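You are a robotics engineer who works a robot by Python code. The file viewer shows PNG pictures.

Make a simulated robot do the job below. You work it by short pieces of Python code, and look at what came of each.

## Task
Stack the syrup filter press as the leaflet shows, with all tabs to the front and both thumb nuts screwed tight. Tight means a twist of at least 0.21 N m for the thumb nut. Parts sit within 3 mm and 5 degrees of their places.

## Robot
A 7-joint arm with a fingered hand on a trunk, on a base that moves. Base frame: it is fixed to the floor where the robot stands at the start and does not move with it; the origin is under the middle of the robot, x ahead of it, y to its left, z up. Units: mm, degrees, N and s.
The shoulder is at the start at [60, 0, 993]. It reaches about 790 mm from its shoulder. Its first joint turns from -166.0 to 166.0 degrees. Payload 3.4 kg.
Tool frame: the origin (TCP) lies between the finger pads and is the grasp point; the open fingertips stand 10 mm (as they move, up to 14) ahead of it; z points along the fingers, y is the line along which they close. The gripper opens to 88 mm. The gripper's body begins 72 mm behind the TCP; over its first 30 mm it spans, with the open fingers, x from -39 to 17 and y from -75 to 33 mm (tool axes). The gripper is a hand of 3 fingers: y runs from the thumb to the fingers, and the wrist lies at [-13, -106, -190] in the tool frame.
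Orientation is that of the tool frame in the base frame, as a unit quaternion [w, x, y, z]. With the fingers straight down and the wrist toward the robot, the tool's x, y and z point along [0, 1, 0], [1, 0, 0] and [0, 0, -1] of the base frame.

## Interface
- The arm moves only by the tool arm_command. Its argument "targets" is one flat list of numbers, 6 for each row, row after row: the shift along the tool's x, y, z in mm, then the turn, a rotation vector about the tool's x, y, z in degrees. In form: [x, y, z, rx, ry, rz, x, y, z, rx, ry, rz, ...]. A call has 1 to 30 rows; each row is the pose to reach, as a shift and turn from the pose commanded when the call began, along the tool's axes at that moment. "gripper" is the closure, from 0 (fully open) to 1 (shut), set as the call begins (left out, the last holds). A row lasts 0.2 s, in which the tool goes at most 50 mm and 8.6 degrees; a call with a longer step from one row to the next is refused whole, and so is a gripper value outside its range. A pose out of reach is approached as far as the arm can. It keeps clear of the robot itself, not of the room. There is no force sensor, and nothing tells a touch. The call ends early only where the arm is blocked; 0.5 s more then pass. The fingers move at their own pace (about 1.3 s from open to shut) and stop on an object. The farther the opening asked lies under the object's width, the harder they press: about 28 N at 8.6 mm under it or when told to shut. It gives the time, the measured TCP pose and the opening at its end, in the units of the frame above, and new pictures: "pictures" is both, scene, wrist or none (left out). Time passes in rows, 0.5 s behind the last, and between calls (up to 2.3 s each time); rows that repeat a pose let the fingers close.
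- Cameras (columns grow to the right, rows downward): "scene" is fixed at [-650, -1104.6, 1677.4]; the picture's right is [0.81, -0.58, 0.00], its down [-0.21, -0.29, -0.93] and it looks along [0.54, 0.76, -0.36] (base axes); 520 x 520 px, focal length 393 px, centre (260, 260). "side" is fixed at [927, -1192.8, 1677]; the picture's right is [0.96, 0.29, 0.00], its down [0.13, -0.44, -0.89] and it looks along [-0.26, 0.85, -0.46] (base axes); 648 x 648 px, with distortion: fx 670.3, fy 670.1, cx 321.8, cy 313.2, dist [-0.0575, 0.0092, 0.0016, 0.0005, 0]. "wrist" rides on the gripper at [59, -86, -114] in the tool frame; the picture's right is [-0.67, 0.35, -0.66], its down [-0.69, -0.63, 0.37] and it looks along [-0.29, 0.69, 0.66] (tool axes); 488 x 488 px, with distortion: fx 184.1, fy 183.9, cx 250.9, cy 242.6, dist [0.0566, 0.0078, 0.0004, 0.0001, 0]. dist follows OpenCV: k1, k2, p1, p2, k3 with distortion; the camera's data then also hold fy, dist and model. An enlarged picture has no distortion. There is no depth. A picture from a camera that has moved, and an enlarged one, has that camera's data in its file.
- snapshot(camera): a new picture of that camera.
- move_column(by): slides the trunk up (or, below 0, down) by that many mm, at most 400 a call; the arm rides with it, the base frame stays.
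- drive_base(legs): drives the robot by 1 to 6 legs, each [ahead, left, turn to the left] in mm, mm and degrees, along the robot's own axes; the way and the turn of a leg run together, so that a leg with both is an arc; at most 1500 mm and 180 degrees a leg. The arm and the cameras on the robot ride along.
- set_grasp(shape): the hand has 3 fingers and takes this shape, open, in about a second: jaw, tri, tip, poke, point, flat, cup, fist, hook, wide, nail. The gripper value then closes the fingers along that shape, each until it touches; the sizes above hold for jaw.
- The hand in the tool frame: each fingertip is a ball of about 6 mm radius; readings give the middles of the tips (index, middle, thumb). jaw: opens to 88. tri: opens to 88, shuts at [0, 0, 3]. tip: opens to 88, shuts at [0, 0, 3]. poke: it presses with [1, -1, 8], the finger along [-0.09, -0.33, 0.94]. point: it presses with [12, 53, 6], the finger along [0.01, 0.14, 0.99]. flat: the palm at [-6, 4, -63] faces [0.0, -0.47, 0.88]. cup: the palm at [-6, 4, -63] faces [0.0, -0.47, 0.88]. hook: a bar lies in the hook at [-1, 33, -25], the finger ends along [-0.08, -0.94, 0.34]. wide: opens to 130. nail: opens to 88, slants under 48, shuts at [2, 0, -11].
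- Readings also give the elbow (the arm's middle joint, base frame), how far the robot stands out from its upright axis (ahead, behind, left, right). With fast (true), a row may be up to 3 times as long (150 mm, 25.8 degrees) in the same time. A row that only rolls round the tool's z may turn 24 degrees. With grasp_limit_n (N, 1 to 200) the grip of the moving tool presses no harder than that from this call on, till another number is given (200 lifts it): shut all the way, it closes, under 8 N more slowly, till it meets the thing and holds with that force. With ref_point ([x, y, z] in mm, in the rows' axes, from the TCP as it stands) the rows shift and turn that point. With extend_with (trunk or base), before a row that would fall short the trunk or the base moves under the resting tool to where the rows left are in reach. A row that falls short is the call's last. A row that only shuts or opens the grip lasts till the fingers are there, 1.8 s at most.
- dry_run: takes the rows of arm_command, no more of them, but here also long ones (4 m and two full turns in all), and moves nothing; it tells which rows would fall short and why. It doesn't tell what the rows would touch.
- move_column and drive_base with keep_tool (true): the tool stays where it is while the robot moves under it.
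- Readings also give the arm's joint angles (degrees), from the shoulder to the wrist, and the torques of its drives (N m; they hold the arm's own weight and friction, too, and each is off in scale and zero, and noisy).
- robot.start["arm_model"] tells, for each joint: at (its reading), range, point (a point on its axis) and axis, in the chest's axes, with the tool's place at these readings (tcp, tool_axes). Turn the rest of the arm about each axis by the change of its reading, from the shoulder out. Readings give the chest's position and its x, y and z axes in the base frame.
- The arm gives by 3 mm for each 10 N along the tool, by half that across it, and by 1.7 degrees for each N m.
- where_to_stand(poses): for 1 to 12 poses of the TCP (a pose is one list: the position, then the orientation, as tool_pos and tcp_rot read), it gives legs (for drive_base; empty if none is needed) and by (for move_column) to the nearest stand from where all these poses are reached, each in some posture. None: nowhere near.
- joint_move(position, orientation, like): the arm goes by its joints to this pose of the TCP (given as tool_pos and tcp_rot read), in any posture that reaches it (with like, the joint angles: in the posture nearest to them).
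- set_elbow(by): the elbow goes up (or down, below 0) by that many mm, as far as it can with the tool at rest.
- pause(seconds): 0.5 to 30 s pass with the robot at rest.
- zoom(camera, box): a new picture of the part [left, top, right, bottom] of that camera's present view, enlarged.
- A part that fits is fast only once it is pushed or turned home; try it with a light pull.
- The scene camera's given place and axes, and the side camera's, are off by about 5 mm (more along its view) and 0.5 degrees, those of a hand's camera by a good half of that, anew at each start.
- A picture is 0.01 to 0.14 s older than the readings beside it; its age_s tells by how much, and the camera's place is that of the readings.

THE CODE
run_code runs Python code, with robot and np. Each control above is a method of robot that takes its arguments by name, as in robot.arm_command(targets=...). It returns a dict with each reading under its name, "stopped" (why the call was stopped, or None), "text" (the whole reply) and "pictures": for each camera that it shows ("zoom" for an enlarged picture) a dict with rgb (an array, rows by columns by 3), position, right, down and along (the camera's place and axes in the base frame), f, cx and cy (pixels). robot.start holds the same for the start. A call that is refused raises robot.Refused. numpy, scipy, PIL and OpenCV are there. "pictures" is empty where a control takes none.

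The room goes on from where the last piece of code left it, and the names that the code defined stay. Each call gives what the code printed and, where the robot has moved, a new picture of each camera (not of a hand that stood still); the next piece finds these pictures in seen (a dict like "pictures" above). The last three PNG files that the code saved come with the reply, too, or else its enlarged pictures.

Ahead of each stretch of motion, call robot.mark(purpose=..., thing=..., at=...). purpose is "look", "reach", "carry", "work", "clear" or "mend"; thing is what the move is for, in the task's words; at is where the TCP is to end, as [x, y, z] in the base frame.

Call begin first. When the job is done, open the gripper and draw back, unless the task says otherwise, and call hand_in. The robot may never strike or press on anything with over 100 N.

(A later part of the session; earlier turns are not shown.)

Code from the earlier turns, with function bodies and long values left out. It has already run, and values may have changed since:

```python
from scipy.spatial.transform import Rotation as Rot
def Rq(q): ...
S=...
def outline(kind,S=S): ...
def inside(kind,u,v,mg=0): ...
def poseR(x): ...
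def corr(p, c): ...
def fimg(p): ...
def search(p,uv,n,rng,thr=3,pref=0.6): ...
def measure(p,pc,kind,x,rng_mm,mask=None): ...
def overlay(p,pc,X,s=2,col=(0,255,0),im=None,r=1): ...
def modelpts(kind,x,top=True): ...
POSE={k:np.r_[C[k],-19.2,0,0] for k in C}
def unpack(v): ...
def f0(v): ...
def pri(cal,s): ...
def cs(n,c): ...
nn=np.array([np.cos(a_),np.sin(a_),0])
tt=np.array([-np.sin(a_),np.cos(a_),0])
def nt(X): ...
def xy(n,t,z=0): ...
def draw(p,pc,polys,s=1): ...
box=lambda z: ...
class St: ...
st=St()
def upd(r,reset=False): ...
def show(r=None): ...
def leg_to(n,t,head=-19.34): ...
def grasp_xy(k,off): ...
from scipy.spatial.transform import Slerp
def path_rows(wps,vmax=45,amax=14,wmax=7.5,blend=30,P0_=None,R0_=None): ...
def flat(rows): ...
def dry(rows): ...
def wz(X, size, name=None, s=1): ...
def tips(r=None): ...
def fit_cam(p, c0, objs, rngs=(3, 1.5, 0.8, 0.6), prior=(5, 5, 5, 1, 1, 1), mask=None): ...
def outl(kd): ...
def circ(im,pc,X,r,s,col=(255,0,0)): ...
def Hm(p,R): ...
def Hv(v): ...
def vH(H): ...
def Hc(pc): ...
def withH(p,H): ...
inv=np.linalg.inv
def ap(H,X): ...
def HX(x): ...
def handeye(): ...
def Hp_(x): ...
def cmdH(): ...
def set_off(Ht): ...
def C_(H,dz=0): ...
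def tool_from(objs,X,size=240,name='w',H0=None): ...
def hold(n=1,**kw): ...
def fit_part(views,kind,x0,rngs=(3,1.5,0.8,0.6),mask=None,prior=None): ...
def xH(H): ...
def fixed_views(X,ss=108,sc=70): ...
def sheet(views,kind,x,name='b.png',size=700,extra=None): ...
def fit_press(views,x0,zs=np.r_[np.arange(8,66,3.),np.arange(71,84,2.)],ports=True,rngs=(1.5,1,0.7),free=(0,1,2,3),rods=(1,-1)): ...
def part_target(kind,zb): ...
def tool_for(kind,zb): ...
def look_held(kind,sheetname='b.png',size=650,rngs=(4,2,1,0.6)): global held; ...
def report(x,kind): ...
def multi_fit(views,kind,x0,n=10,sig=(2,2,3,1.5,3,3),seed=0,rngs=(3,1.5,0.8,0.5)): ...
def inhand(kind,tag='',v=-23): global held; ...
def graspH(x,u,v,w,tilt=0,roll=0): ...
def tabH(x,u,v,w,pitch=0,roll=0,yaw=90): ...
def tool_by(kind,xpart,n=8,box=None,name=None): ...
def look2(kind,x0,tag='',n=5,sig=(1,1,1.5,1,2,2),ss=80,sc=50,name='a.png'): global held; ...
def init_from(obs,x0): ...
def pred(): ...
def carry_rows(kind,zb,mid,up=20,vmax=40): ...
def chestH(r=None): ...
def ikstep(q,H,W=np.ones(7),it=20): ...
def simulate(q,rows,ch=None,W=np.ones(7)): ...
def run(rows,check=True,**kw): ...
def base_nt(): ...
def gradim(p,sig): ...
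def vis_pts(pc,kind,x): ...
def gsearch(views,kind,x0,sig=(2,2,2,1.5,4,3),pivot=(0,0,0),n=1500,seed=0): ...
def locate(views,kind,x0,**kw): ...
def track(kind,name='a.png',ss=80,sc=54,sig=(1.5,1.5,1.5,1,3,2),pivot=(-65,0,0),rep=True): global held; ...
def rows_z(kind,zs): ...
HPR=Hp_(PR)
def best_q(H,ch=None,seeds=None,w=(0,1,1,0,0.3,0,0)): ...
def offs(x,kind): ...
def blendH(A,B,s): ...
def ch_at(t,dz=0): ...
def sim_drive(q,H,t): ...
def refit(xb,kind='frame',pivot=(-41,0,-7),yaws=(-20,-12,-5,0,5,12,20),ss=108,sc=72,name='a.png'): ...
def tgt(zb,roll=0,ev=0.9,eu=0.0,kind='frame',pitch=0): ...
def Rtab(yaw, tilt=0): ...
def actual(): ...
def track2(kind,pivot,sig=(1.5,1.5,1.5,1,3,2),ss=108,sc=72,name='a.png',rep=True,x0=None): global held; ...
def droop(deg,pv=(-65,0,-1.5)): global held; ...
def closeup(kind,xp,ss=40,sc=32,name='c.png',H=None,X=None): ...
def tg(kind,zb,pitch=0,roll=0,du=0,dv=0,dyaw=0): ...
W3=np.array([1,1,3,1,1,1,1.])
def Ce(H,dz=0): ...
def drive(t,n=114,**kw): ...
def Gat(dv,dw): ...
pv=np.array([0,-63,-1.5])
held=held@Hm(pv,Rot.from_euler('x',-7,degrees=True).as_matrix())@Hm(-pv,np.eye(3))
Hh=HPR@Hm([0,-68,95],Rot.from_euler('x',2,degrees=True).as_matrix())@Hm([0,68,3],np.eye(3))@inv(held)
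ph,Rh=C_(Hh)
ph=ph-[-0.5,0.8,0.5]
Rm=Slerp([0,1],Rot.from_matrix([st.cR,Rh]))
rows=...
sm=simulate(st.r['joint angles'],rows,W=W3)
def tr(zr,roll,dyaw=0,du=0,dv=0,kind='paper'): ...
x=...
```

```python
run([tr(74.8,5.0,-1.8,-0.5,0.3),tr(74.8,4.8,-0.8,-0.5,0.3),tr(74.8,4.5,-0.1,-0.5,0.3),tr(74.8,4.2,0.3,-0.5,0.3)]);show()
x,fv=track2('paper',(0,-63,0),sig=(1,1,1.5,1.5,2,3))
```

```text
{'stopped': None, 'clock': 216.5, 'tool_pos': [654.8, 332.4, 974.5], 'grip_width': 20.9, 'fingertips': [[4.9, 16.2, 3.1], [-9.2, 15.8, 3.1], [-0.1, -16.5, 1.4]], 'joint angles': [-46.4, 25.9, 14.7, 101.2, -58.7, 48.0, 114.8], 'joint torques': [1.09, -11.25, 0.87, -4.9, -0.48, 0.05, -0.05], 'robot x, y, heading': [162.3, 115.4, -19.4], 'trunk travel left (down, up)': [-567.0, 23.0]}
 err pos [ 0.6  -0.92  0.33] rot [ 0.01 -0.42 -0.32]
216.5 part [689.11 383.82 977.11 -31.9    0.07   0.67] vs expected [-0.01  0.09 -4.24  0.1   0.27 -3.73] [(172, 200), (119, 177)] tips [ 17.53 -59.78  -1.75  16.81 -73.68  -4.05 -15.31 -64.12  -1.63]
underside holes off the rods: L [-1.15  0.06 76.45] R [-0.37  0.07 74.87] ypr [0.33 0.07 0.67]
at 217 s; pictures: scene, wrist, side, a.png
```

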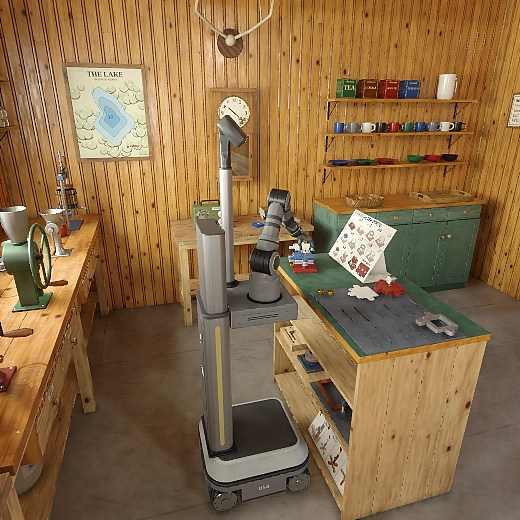

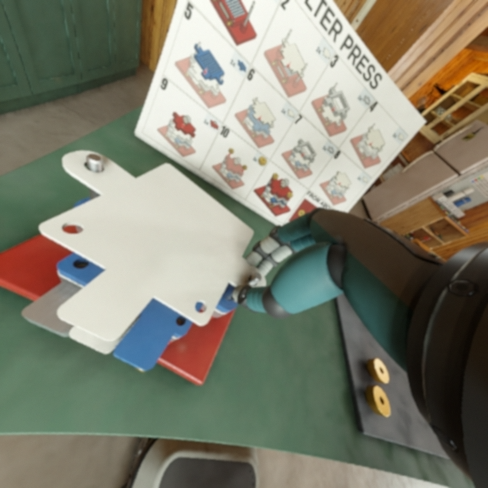

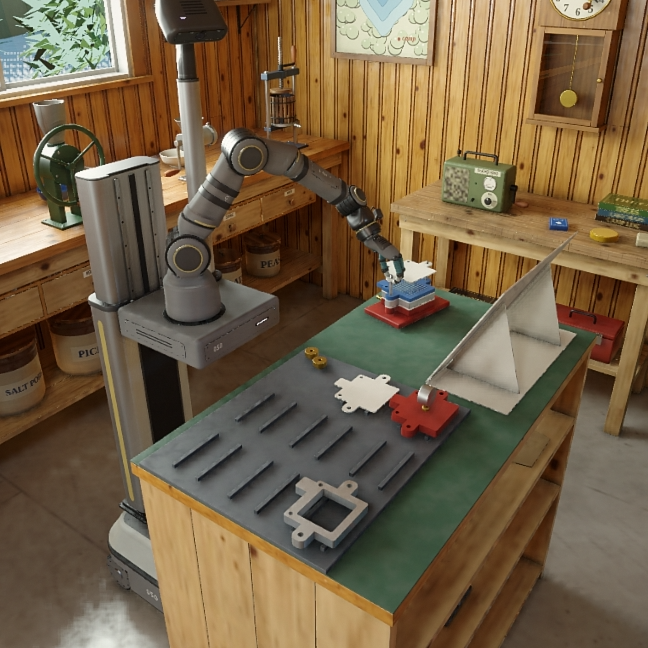

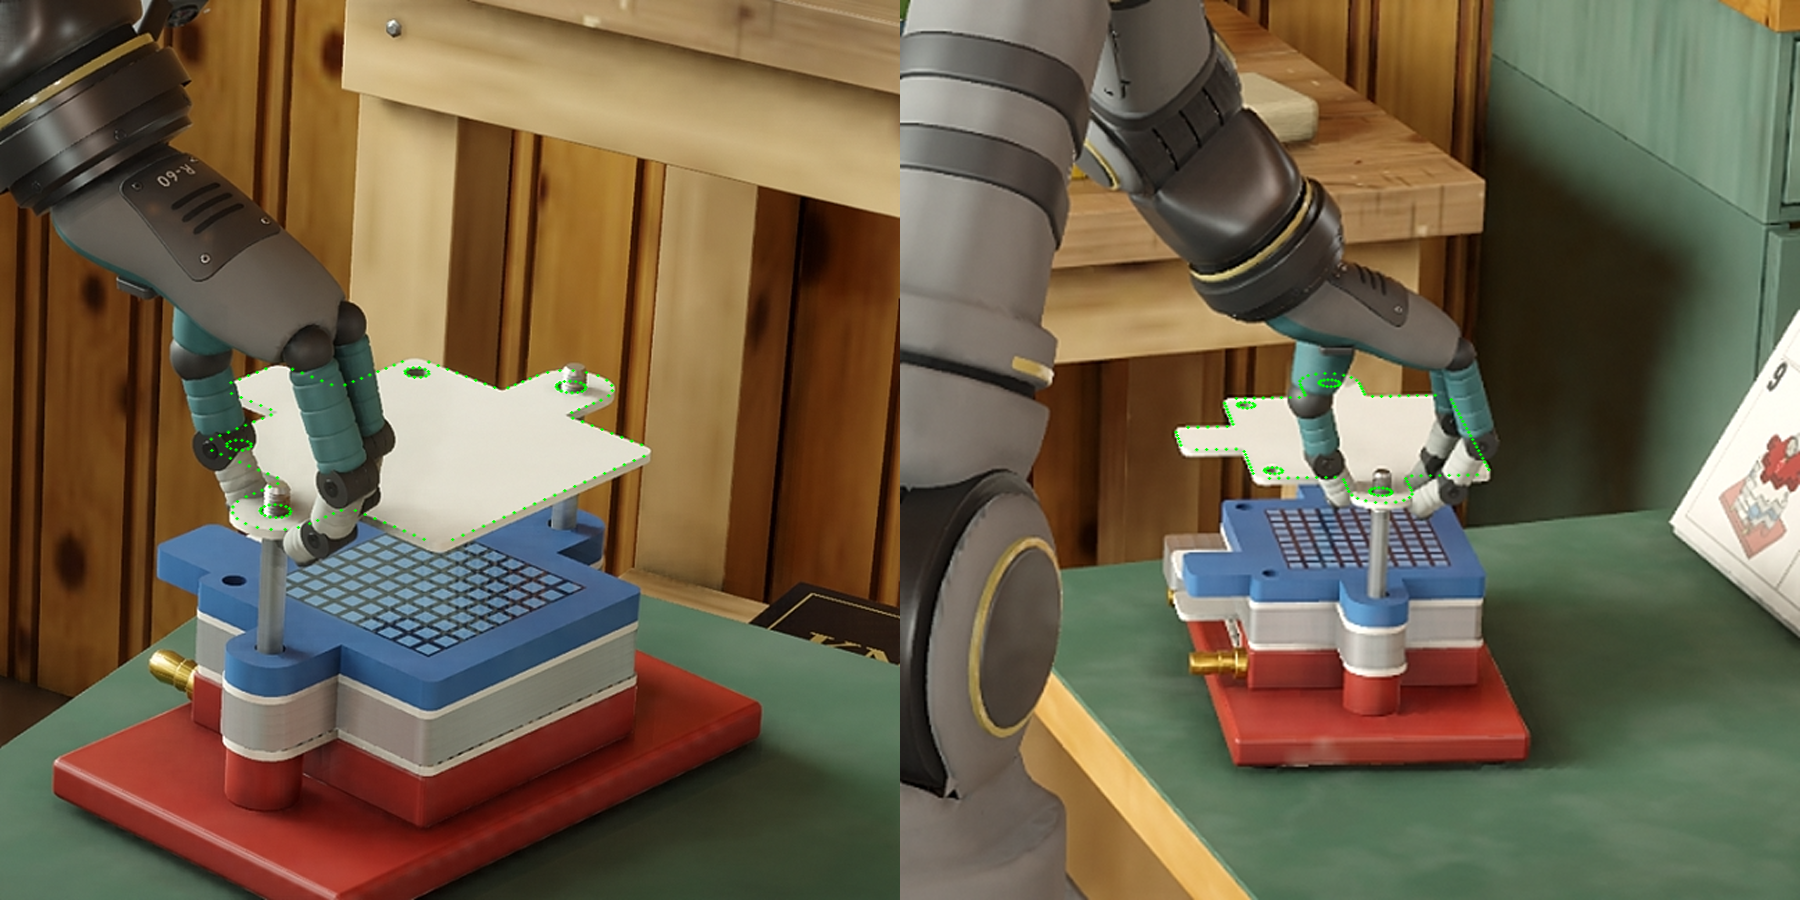

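```python
run([tr(z,0,-0.2,-0.4,0) for z in (69,60,50,42,37.5)]);show()
print('tips in press',ap(inv(HPR)@actual(),st.r['fingertips']))
robot.mark(purpose='clear',thing='paper',at=[float(a) for a in st.cp+[0,0,70]])
hold(1,gripper=0.58);show()
fv=fixed_views(xH(part_target('paper',32))[:3],100,70)
x,q=locate(fv,'paper',xH(part_target('paper',32)),sig=(1,1,2,1,2,2));print(q);report(x,'paper');sheet(fv,'paper',x,'a.png',900)
```

```text
{'stopped': None, 'clock': 218.1, 'tool_pos': [653.6, 332.5, 936.6], 'grip_width': 16.7, 'fingertips': [[5.2, 8.8, 2.1], [-9.3, 11.4, 2.2], [2.4, -8.5, 0.0]], 'joint angles': [-46.8, 30.9, 14.8, 101.6, -63.8, 46.9, 121.2], 'joint torques': [0.9, -9.98, 0.64, -4.5, -0.18, 0.18, -0.07], 'robot x, y, heading': [162.2, 115.5, -19.4], 'trunk travel left (down, up)': [-567.0, 23.0]}
 err pos [-0.58 -0.79 -0.16] rot [ 0.   -0.25 -0.2 ]
tips in press [[  8.66 -59.98  39.15]
 [ 10.91 -74.35  36.77]
 [ -8.75 -62.6   40.42]]
{'stopped': None, 'clock': 219.1, 'tool_pos': [653.9, 332.8, 936.1], 'grip_width': 36.2, 'fingertips': [[4.6, 23.7, 2.7], [-8.6, 24.2, 2.7], [0.3, -24.9, 2.2]], 'joint angles': [-46.7, 31.0, 14.7, 101.5, -63.8, 46.8, 121.1], 'joint torques': [0.76, -11.34, 0.89, -4.8, -0.39, 0.21, -0.01], 'robot x, y, heading': [162.3, 115.4, -19.4], 'trunk travel left (down, up)': [-567.0, 23.0]}
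 err pos [-0.28 -0.49 -0.66] rot [ 0.   -0.25 -0.2 ]
[(180, 197), (130, 183)]
underside holes off the rods: L [ 0.41 -0.2  31.8 ] R [-0.05 -0.2  31.78] ypr [-0.19 -0.02  0.01]
at 219 s; pictures: scene, wrist, side, a.png
```

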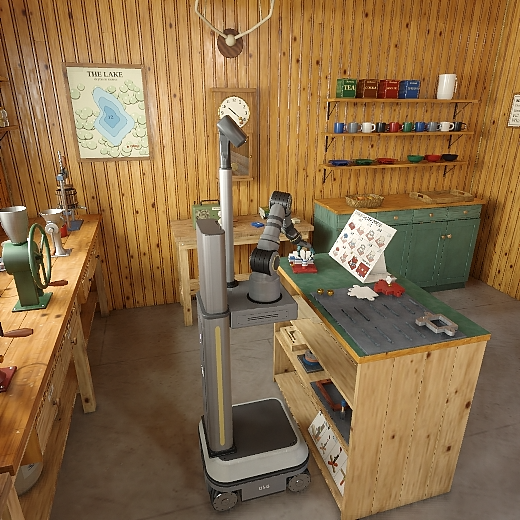

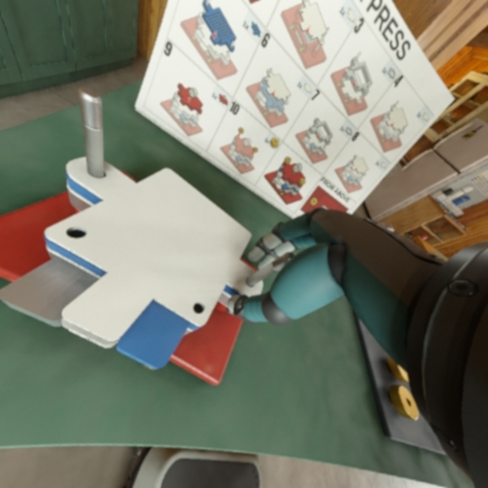

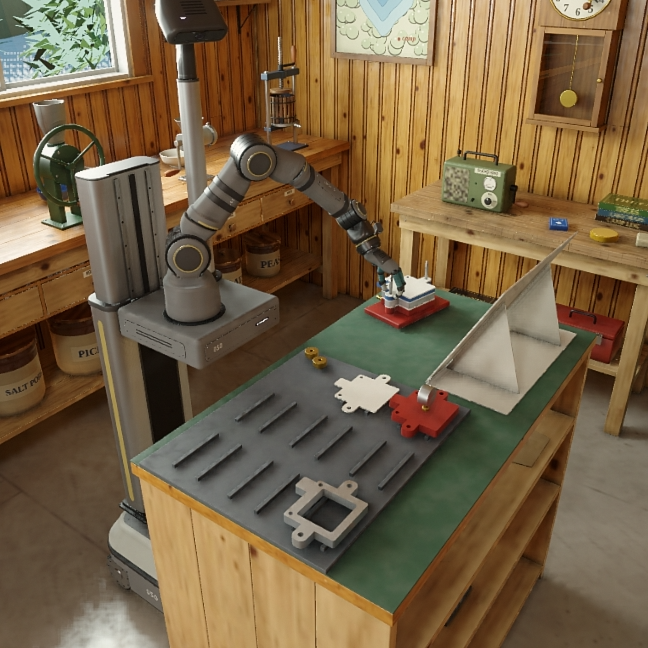

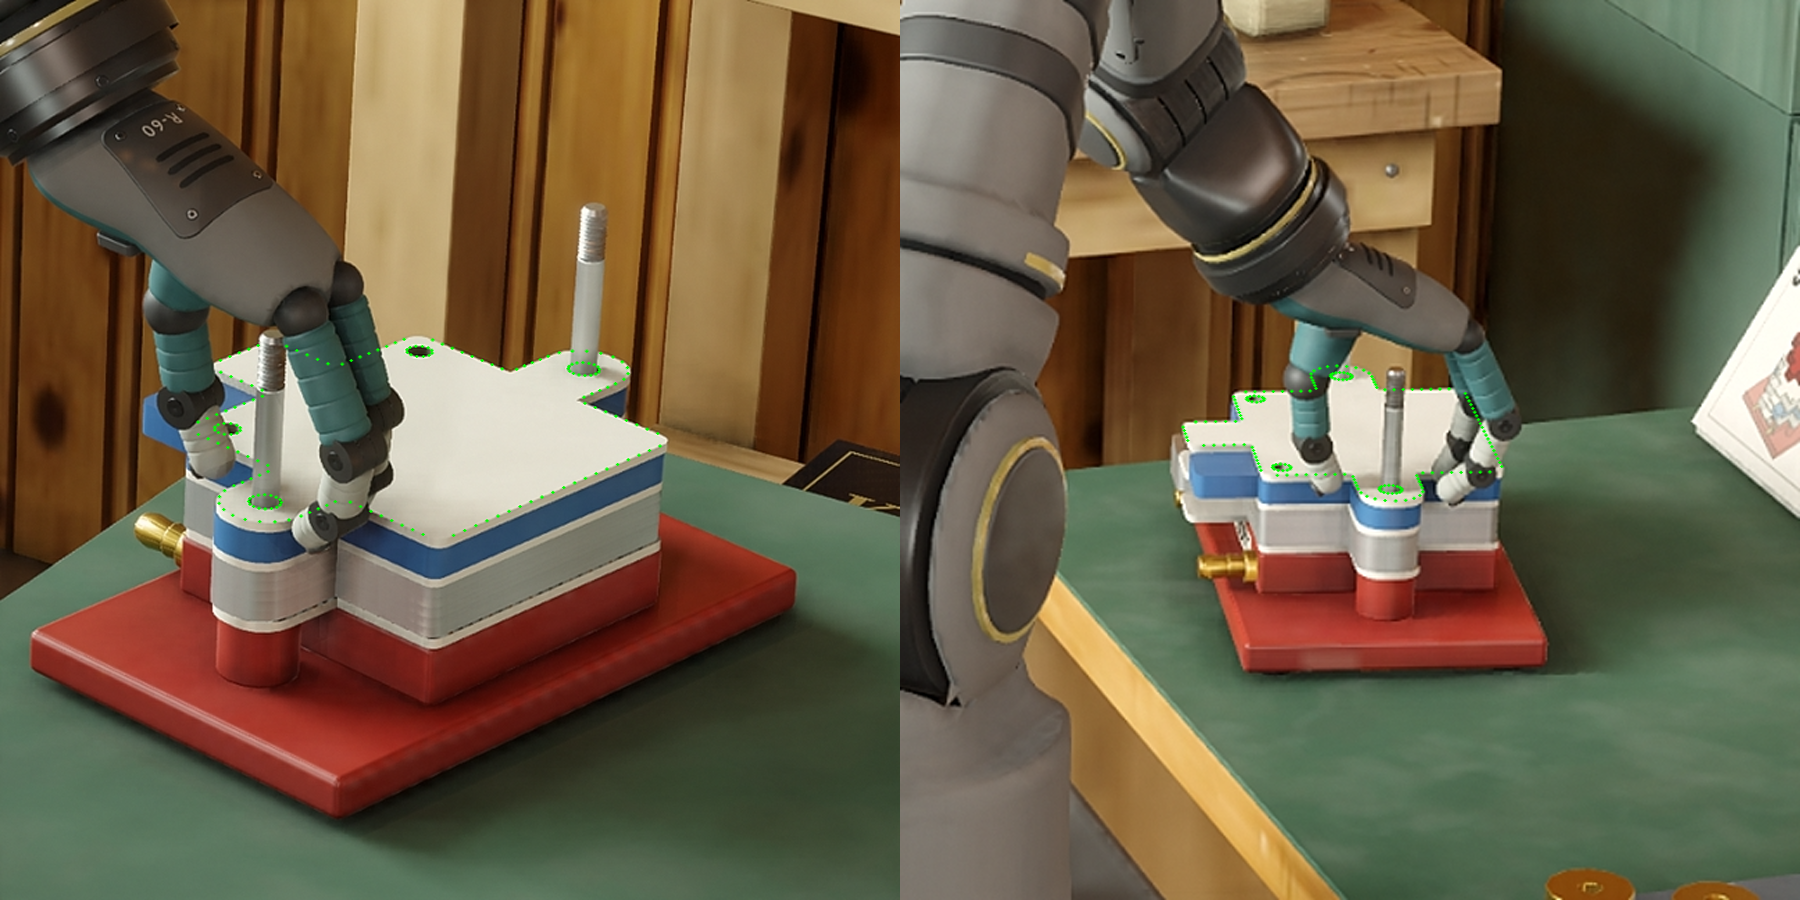

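```python
fvb=fixed_views(np.array(POSE['f2'][:3]),140,90)
xf2,q=fit_part(fvb,'frame',np.array(POSE['f2']),(2,1,0.7,0.5));print(xf2,xf2-POSE['f2'],q)
POSE['f2']=xf2*[1,1,1,1,0,0]
G2=graspH(POSE['f2'],-1.2,0.8,-13.0,1.5)
TS=-5
shift=(base_nt()[1]-TS)*tt
pe,Re=C_(G2,45);pe=pe+shift
Rm=Slerp([0,1],Rot.from_matrix([st.cR,Re]))
rows=path_rows([(st.cp+[0,0,55]-12*HPR[:3,1],st.cR),(xy(640,300,1015),Rm(0.5).as_matrix()),(xy(750,90,995),Rm(0.9).as_matrix()),(pe,Re)],blend=55,vmax=46,amax=14,wmax=8)
sm=simulate(st.r['joint angles'],rows+[(pe-[0,0,45],Re)],W=W3);print(len(rows));print(sm[::2]);print(sm[-1])
print([np.round([p@nn,p@tt,p[2]]).tolist() for p,R in rows]);dry(rows)
```

```text
[ 699.05 -413.08  895.64  -19.35   -0.01   -0.  ] [ 0.05 -0.1   0.02 -0.01 -0.01 -0.  ] [(214, 223), (216, 221)]
17
[[-46.2   28.69  15.18 101.96 -61.56  47.47 118.31   0.  ]
 [-41.25  19.91  15.77 105.51 -55.92  46.87 108.34   0.  ]
 [-28.92  13.94  14.14 111.62 -53.63  36.99  94.18   0.  ]
 [-15.84  12.26  12.77 111.92 -46.31  28.62  73.71   0.  ]
 [ -1.93  15.27  13.28 107.68 -33.7   22.88  48.16   0.  ]
 [ 12.72  22.73  17.06  99.25 -20.58  21.22  22.19   0.  ]
 [ 24.11  34.2   21.41  85.24 -13.39  24.5    2.08   0.  ]
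 [ 29.01  49.28  23.3   69.18 -12.22  27.01  -9.68   0.  ]
 [ 29.96  58.02  24.11  58.9  -12.01  29.23 -14.93   0.  ]]
[ 29.7   62.96  23.64  58.77 -12.94  24.58 -15.42   0.  ]
[[506.0, 528.0, 950.0], [506.0, 522.0, 976.0], [518.0, 497.0, 994.0], [542.0, 458.0, 998.0], [566.0, 420.0, 1002.0], [589.0, 382.0, 1006.0], [613.0, 343.0, 1010.0], [636.0, 304.0, 1013.0], [658.0, 265.0, 1011.0], [679.0, 225.0, 1008.0], [700.0, 185.0, 1004.0], [721.0, 145.0, 1000.0], [742.0, 106.0, 993.0], [761.0, 71.0, 975.0], [777.0, 42.0, 951.0], [788.0, 23.0, 934.0], [793.0, 14.0, 926.0]]
every row is in reach
fingertips at the last pose, as now bent (base frame): [[776.0, -253.0, 923.0], [771.0, -266.0, 923.0], [728.0, -241.0, 923.0]]
at 219 s; pictures: scene, wrist, side, 645_zoom.png, 646_zoom.png
```

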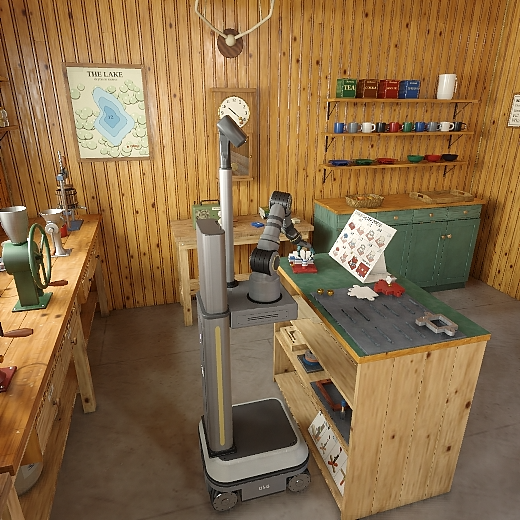

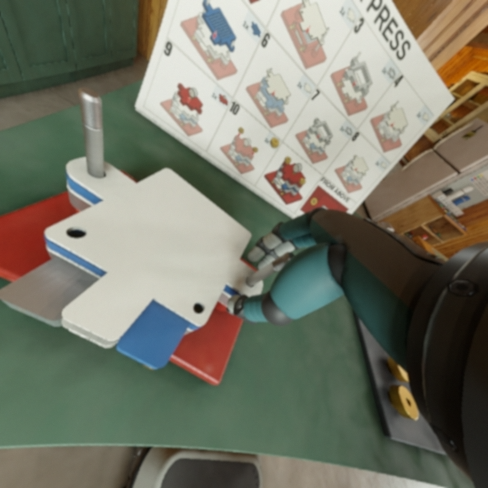

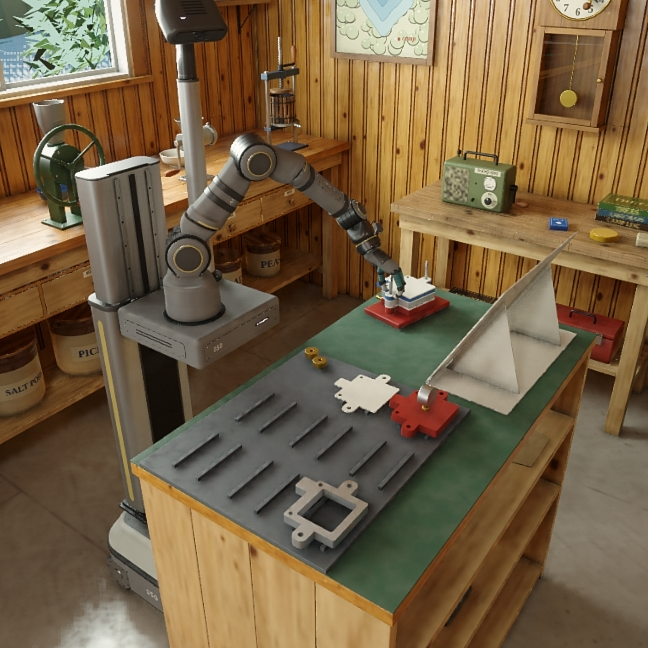

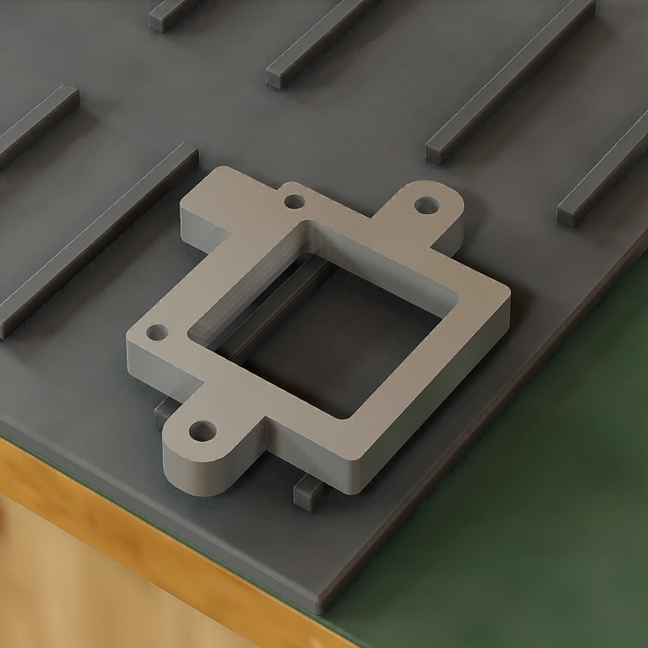

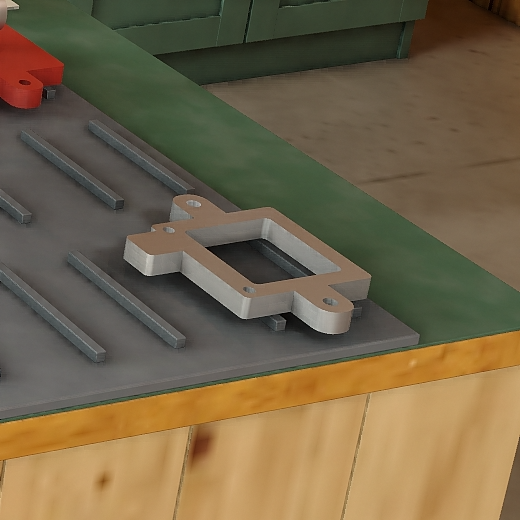

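```python
robot.mark(purpose='reach',thing='frame',at=[float(a) for a in C_(G2)[0]])
run(rows,gripper=0.0)
r=robot.set_grasp(shape='wide');upd(r)
drive(TS);show()
Ht,pc=tool_by('frame',POSE['f2'],name='b.png')
print(xH(inv(G2)@Ht),xH(inv(G2)@actual()), 'dp est',st.p-Ht[:3,3])
fvf=closeup('frame',POSE['f2'],150,100,name='c.png',H=Ht)
```

```text
base [113.35  -7.7    0.  ] [104.4, -44.8, -19.4] None
{'stopped': None, 'clock': 227.0, 'tool_pos': [693.9, -406.6, 926.3], 'grip_width': 129.4, 'fingertips': [[4.5, 71.2, -11.8], [-10.3, 70.9, -11.2], [-0.2, -71.6, -12.7]], 'joint angles': [32.7, 58.6, 29.2, 60.1, -19.4, 28.8, -10.5], 'joint torques': [0.72, -14.58, 2.25, -5.29, 0.13, -0.5, -0.02], 'robot x, y, heading': [104.4, -44.8, -19.4], 'trunk travel left (down, up)': [-568.0, 22.0]}
 err pos [-1.7   0.25  0.16] rot [ 0.11 -0.41 -0.28]
fit [(125, 148)] offset [ 0.32  3.3  -1.68] [-0.29  0.72  0.19]
[  0.71  -2.14 -45.25   0.11   0.42  -0.51] [  0.11  -2.21 -45.73   0.19   0.14  -0.28] dp est [-1.38  3.55 -1.52]
at 227 s; pictures: scene, wrist, side, b.png, c.png
```

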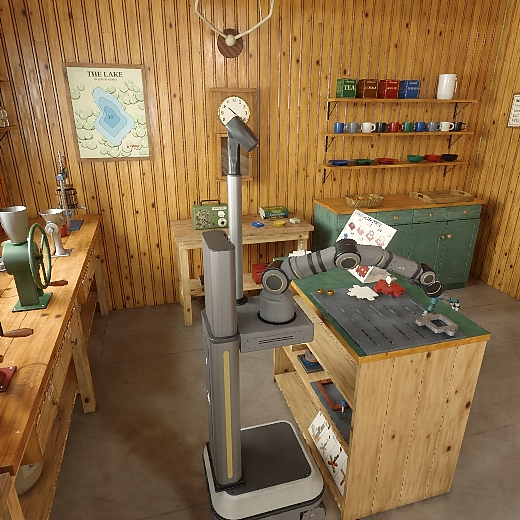

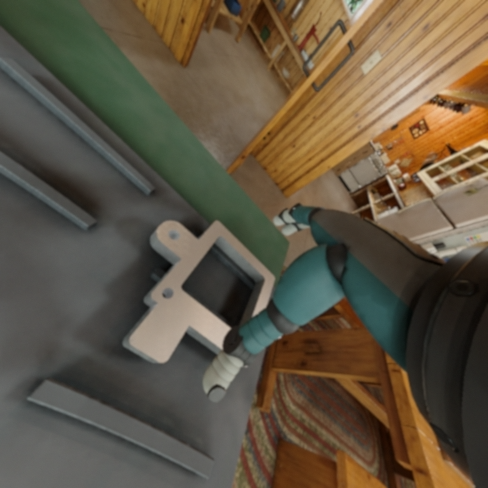

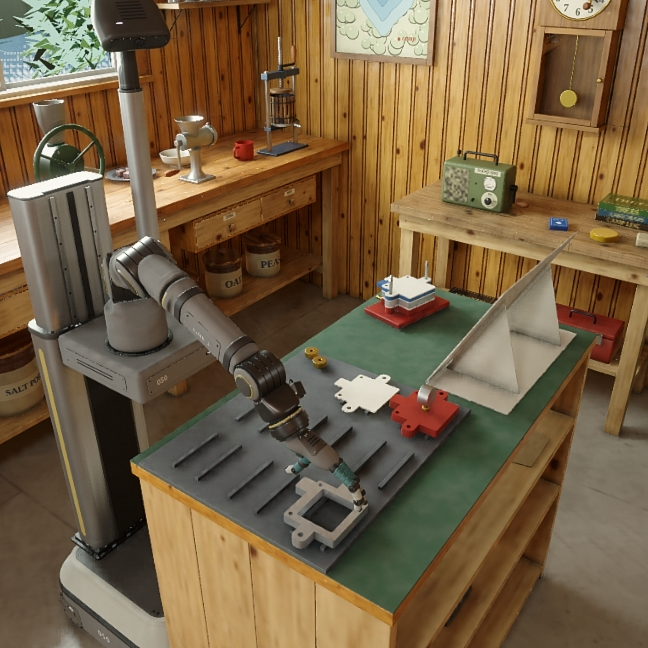

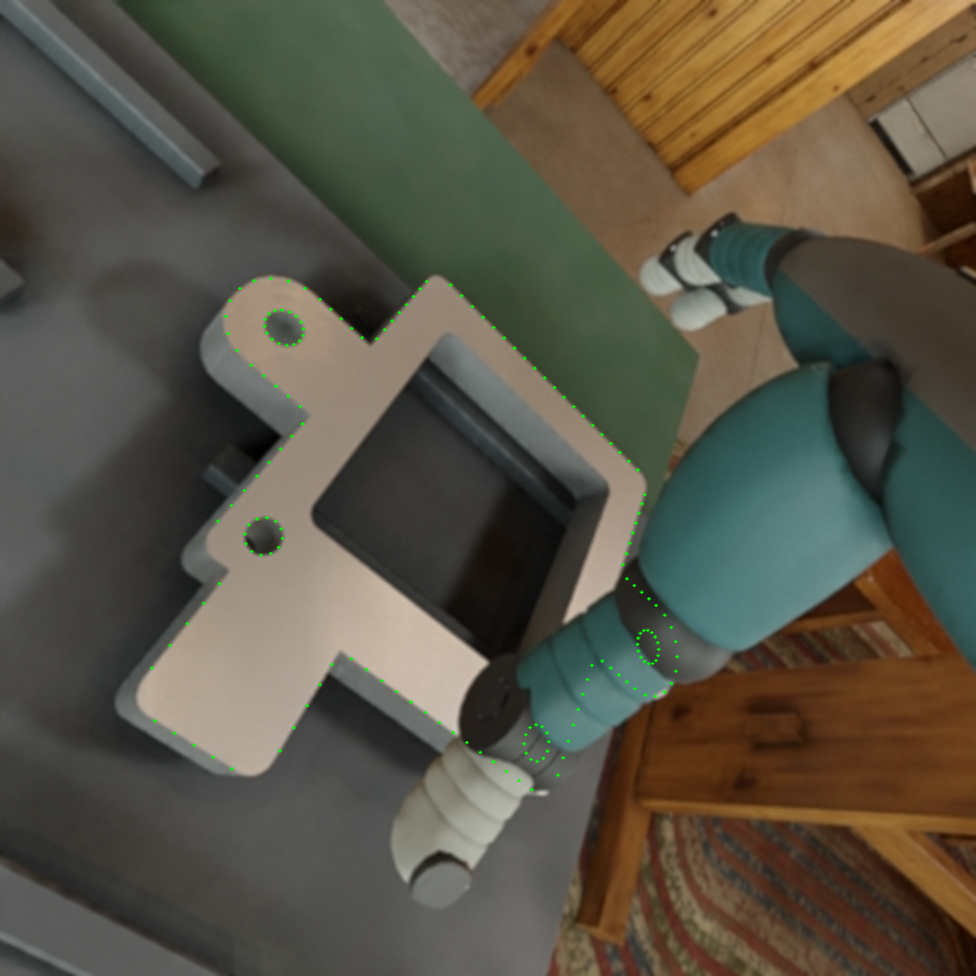

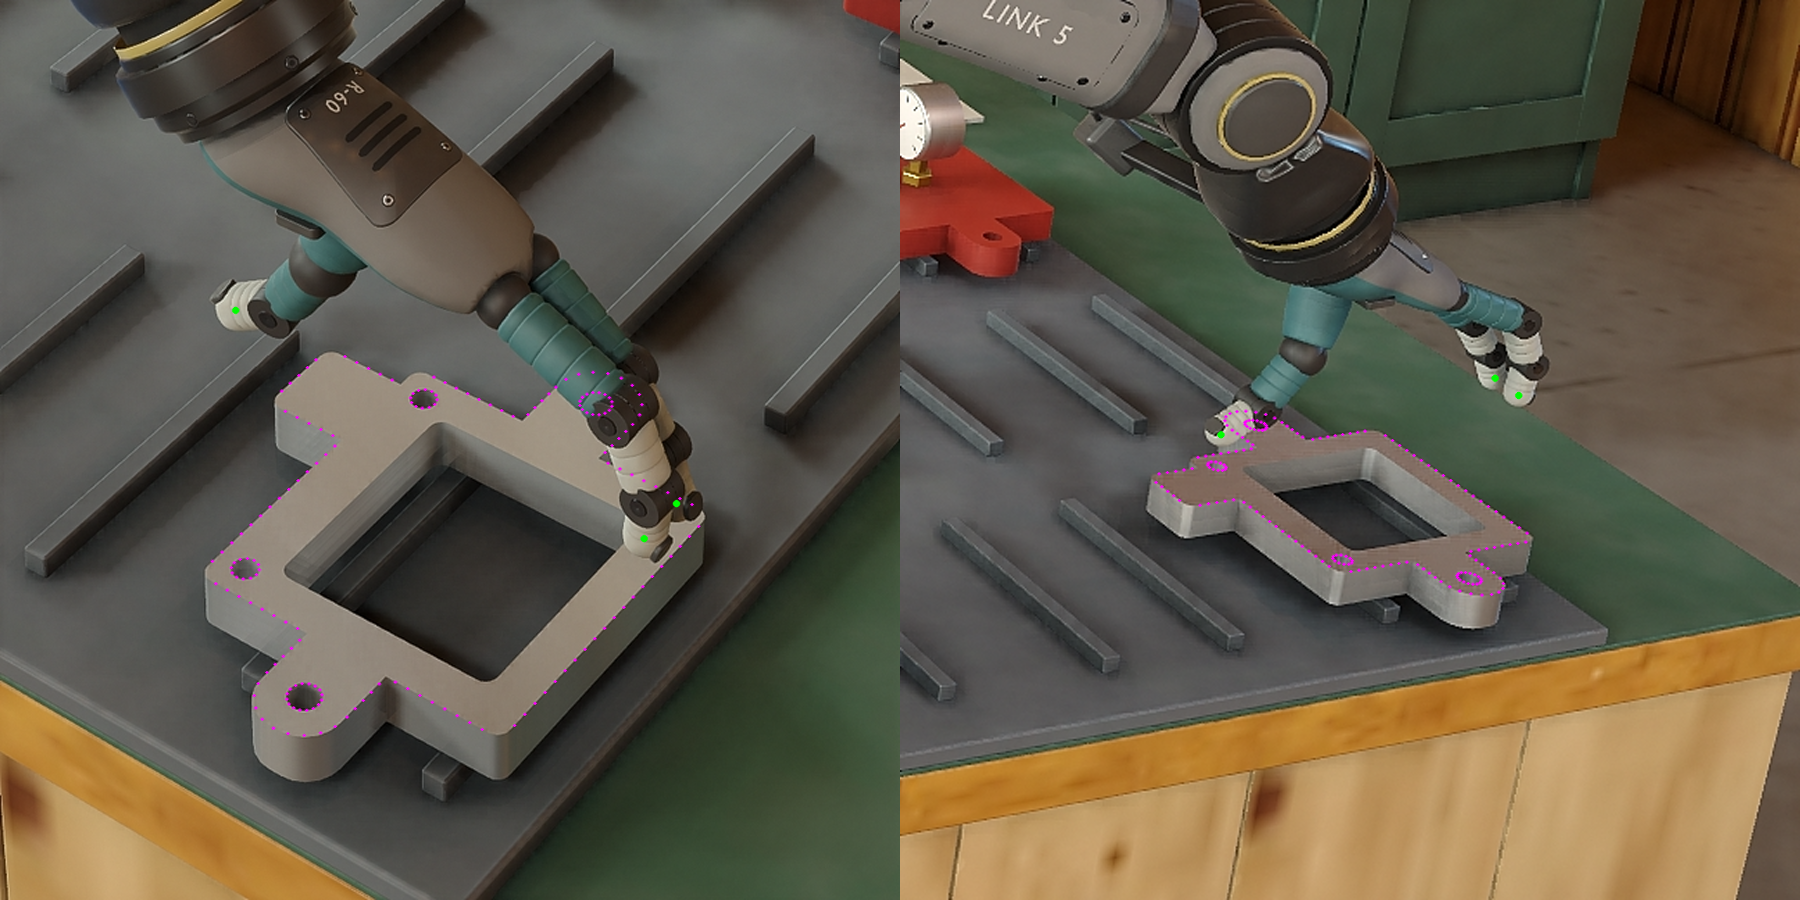

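```python
st.dp=np.array([-1.3,3.8,-1.7])
G2=graspH(POSE['f2'],-2.0,1.0,-12.2,0.4)
err=(st.p-st.cp)+[0.3,0,0.3];eR=st.R.T@st.cR
def Ce(H,dz=0): p,R=C_(H,dz);return (p-err,R@eR)
run([Ce(G2,35),Ce(G2,21),Ce(G2,10),Ce(G2,3),Ce(G2,0)],gripper=0.155);show()
Ht,pc=tool_by('frame',POSE['f2'],name='b.png')
print(ap(inv(Hp_(POSE['f2']))@Ht,st.r['fingertips']));print(ap(inv(Hp_(POSE['f2']))@actual(),st.r['fingertips']))
fvf=closeup('frame',POSE['f2'],110,70,name='a.png')
```

```text
{'stopped': None, 'clock': 228.5, 'tool_pos': [696.7, -407.6, 881.5], 'grip_width': 110.6, 'fingertips': [[4.9, 59.5, -4.3], [-8.7, 59.8, -3.2], [1.3, -60.6, -5.3]], 'joint angles': [30.8, 64.6, 27.4, 56.9, -20.1, 26.7, -10.9], 'joint torques': [0.89, -15.86, 2.08, -4.83, 0.1, -0.6, 0.02], 'robot x, y, heading': [104.4, -44.7, -19.4], 'trunk travel left (down, up)': [-568.0, 22.0]}
 err pos [-0.9   0.33  0.22] rot [-0.03 -0.64 -0.48]
fit [(138, 154)] offset [-0.32  2.63 -2.01] [-0.06  0.8   0.42]
[[ 57.54   6.77  -7.23]
 [ 57.83  -6.83  -8.35]
 [-62.57   3.44  -7.88]]
[[ 57.91   5.94  -7.45]
 [ 58.18  -7.66  -8.54]
 [-62.2    2.74  -7.85]]
at 228 s; pictures: scene, wrist, side, b.png, a.png
```

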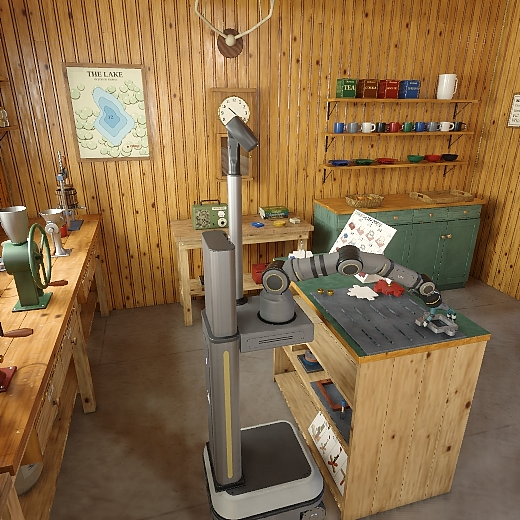

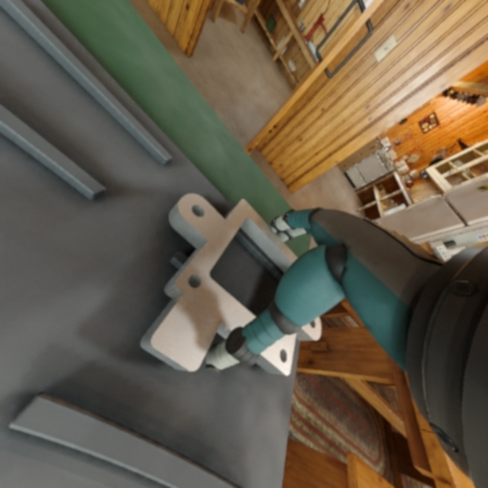

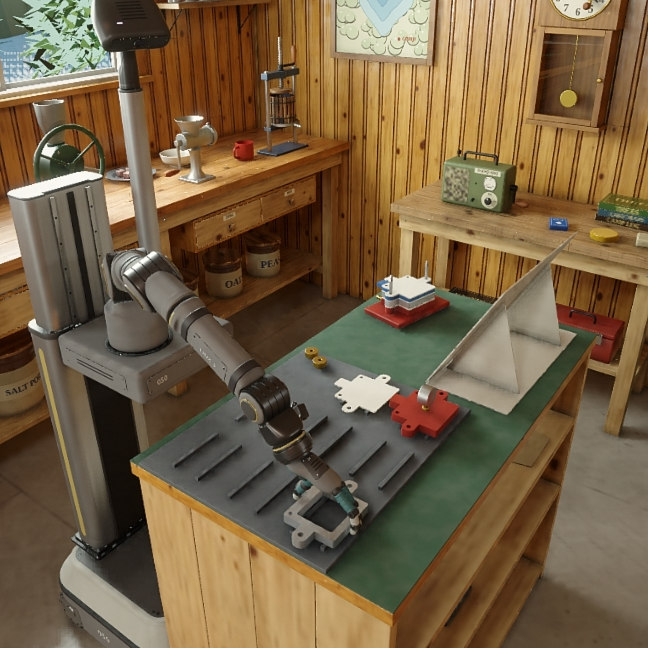

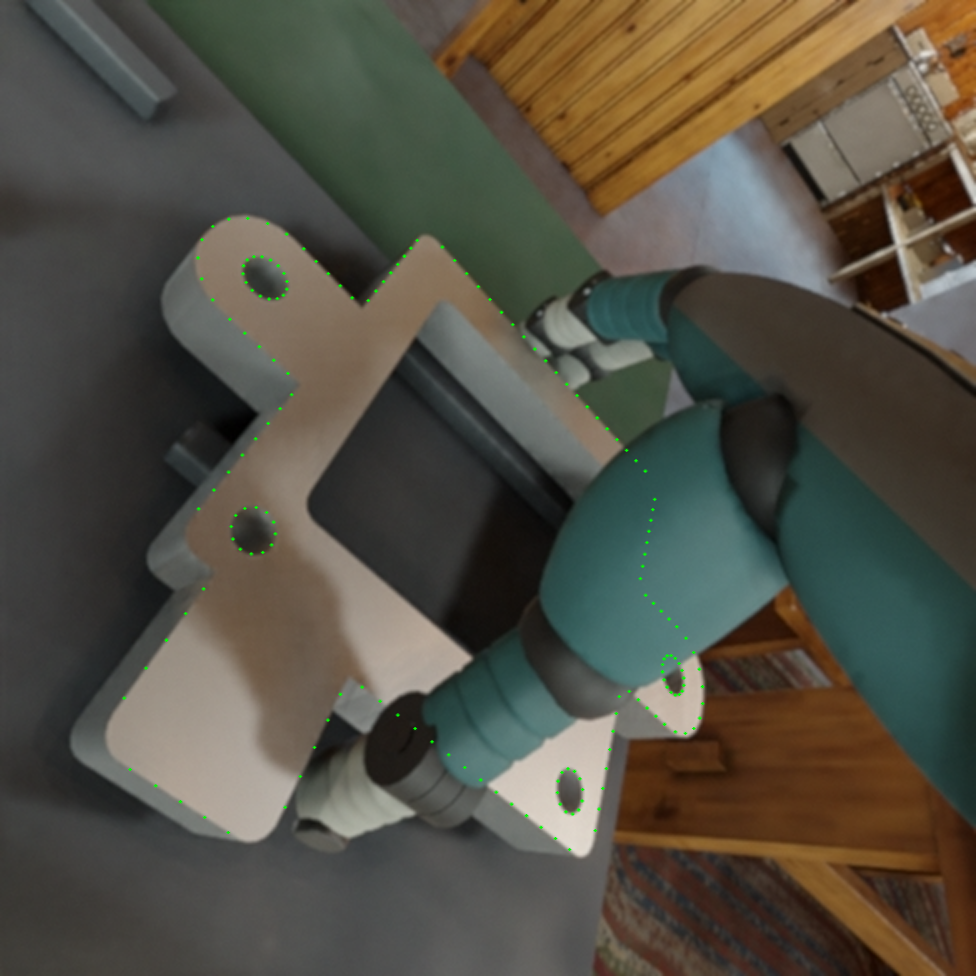

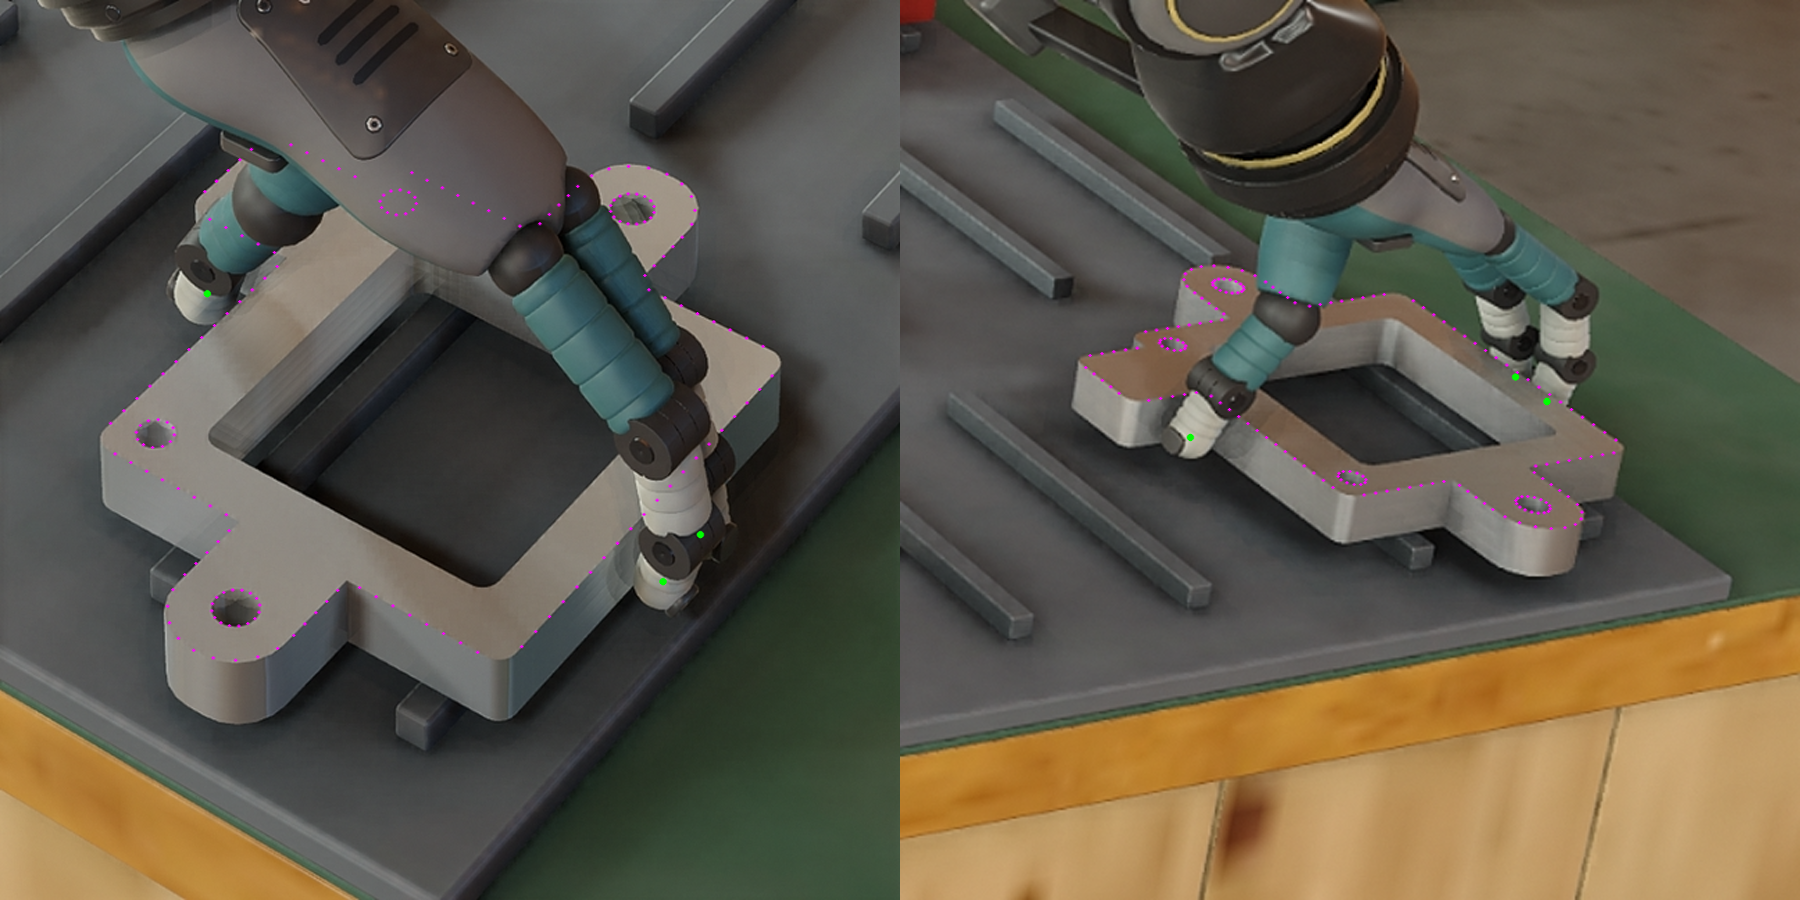

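```python
p0,R0=st.cp.copy(),st.cR.copy()
run([(p0+[0,0,0.3],R0),(p0+[0,0,1.5],R0),(p0+[0,0,3],R0),(p0+[0,0,4.5],R0),(p0+[0,0,7],R0)],gripper=0.34,grasp_limit_n=11);show()
held=inv(actual())@Hp_(POSE['f2']+[0,0,3,0,0,0])
x,fv=track2('frame',(0,0,0),sig=(1.5,1,2,1,1.5,1.5),ss=140,sc=90,rep=False,name=None)
fvf=closeup('frame',x,110,70,name='b.png')
```

```text
{'stopped': None, 'clock': 230.3, 'tool_pos': [695.3, -406.9, 886.6], 'grip_width': 100.8, 'fingertips': [[6.0, 55.4, -1.3], [-8.6, 55.2, -1.4], [1.0, -53.9, -0.8]], 'joint angles': [30.9, 63.7, 27.4, 57.4, -19.9, 27.1, -10.8], 'joint torques': [0.93, -17.71, 2.55, -5.89, 0.19, -0.77, 0.0], 'robot x, y, heading': [104.4, -44.7, -19.4], 'trunk travel left (down, up)': [-568.0, 22.0]}
 err pos [-2.3   1.03 -1.68] rot [ 0.03 -0.74 -0.48]
230.3 part [ 697.73 -411.47  900.23  -19.64    0.63   -1.89] vs expected [-1.32  1.61  1.59 -0.29  0.63 -1.89] [(149, 174), (200, 213)] tips [ 54.15   6.74  -9.11  53.97  -7.85  -9.5  -55.1    1.66 -12.38]
at 230 s; pictures: scene, wrist, side, b.png
```

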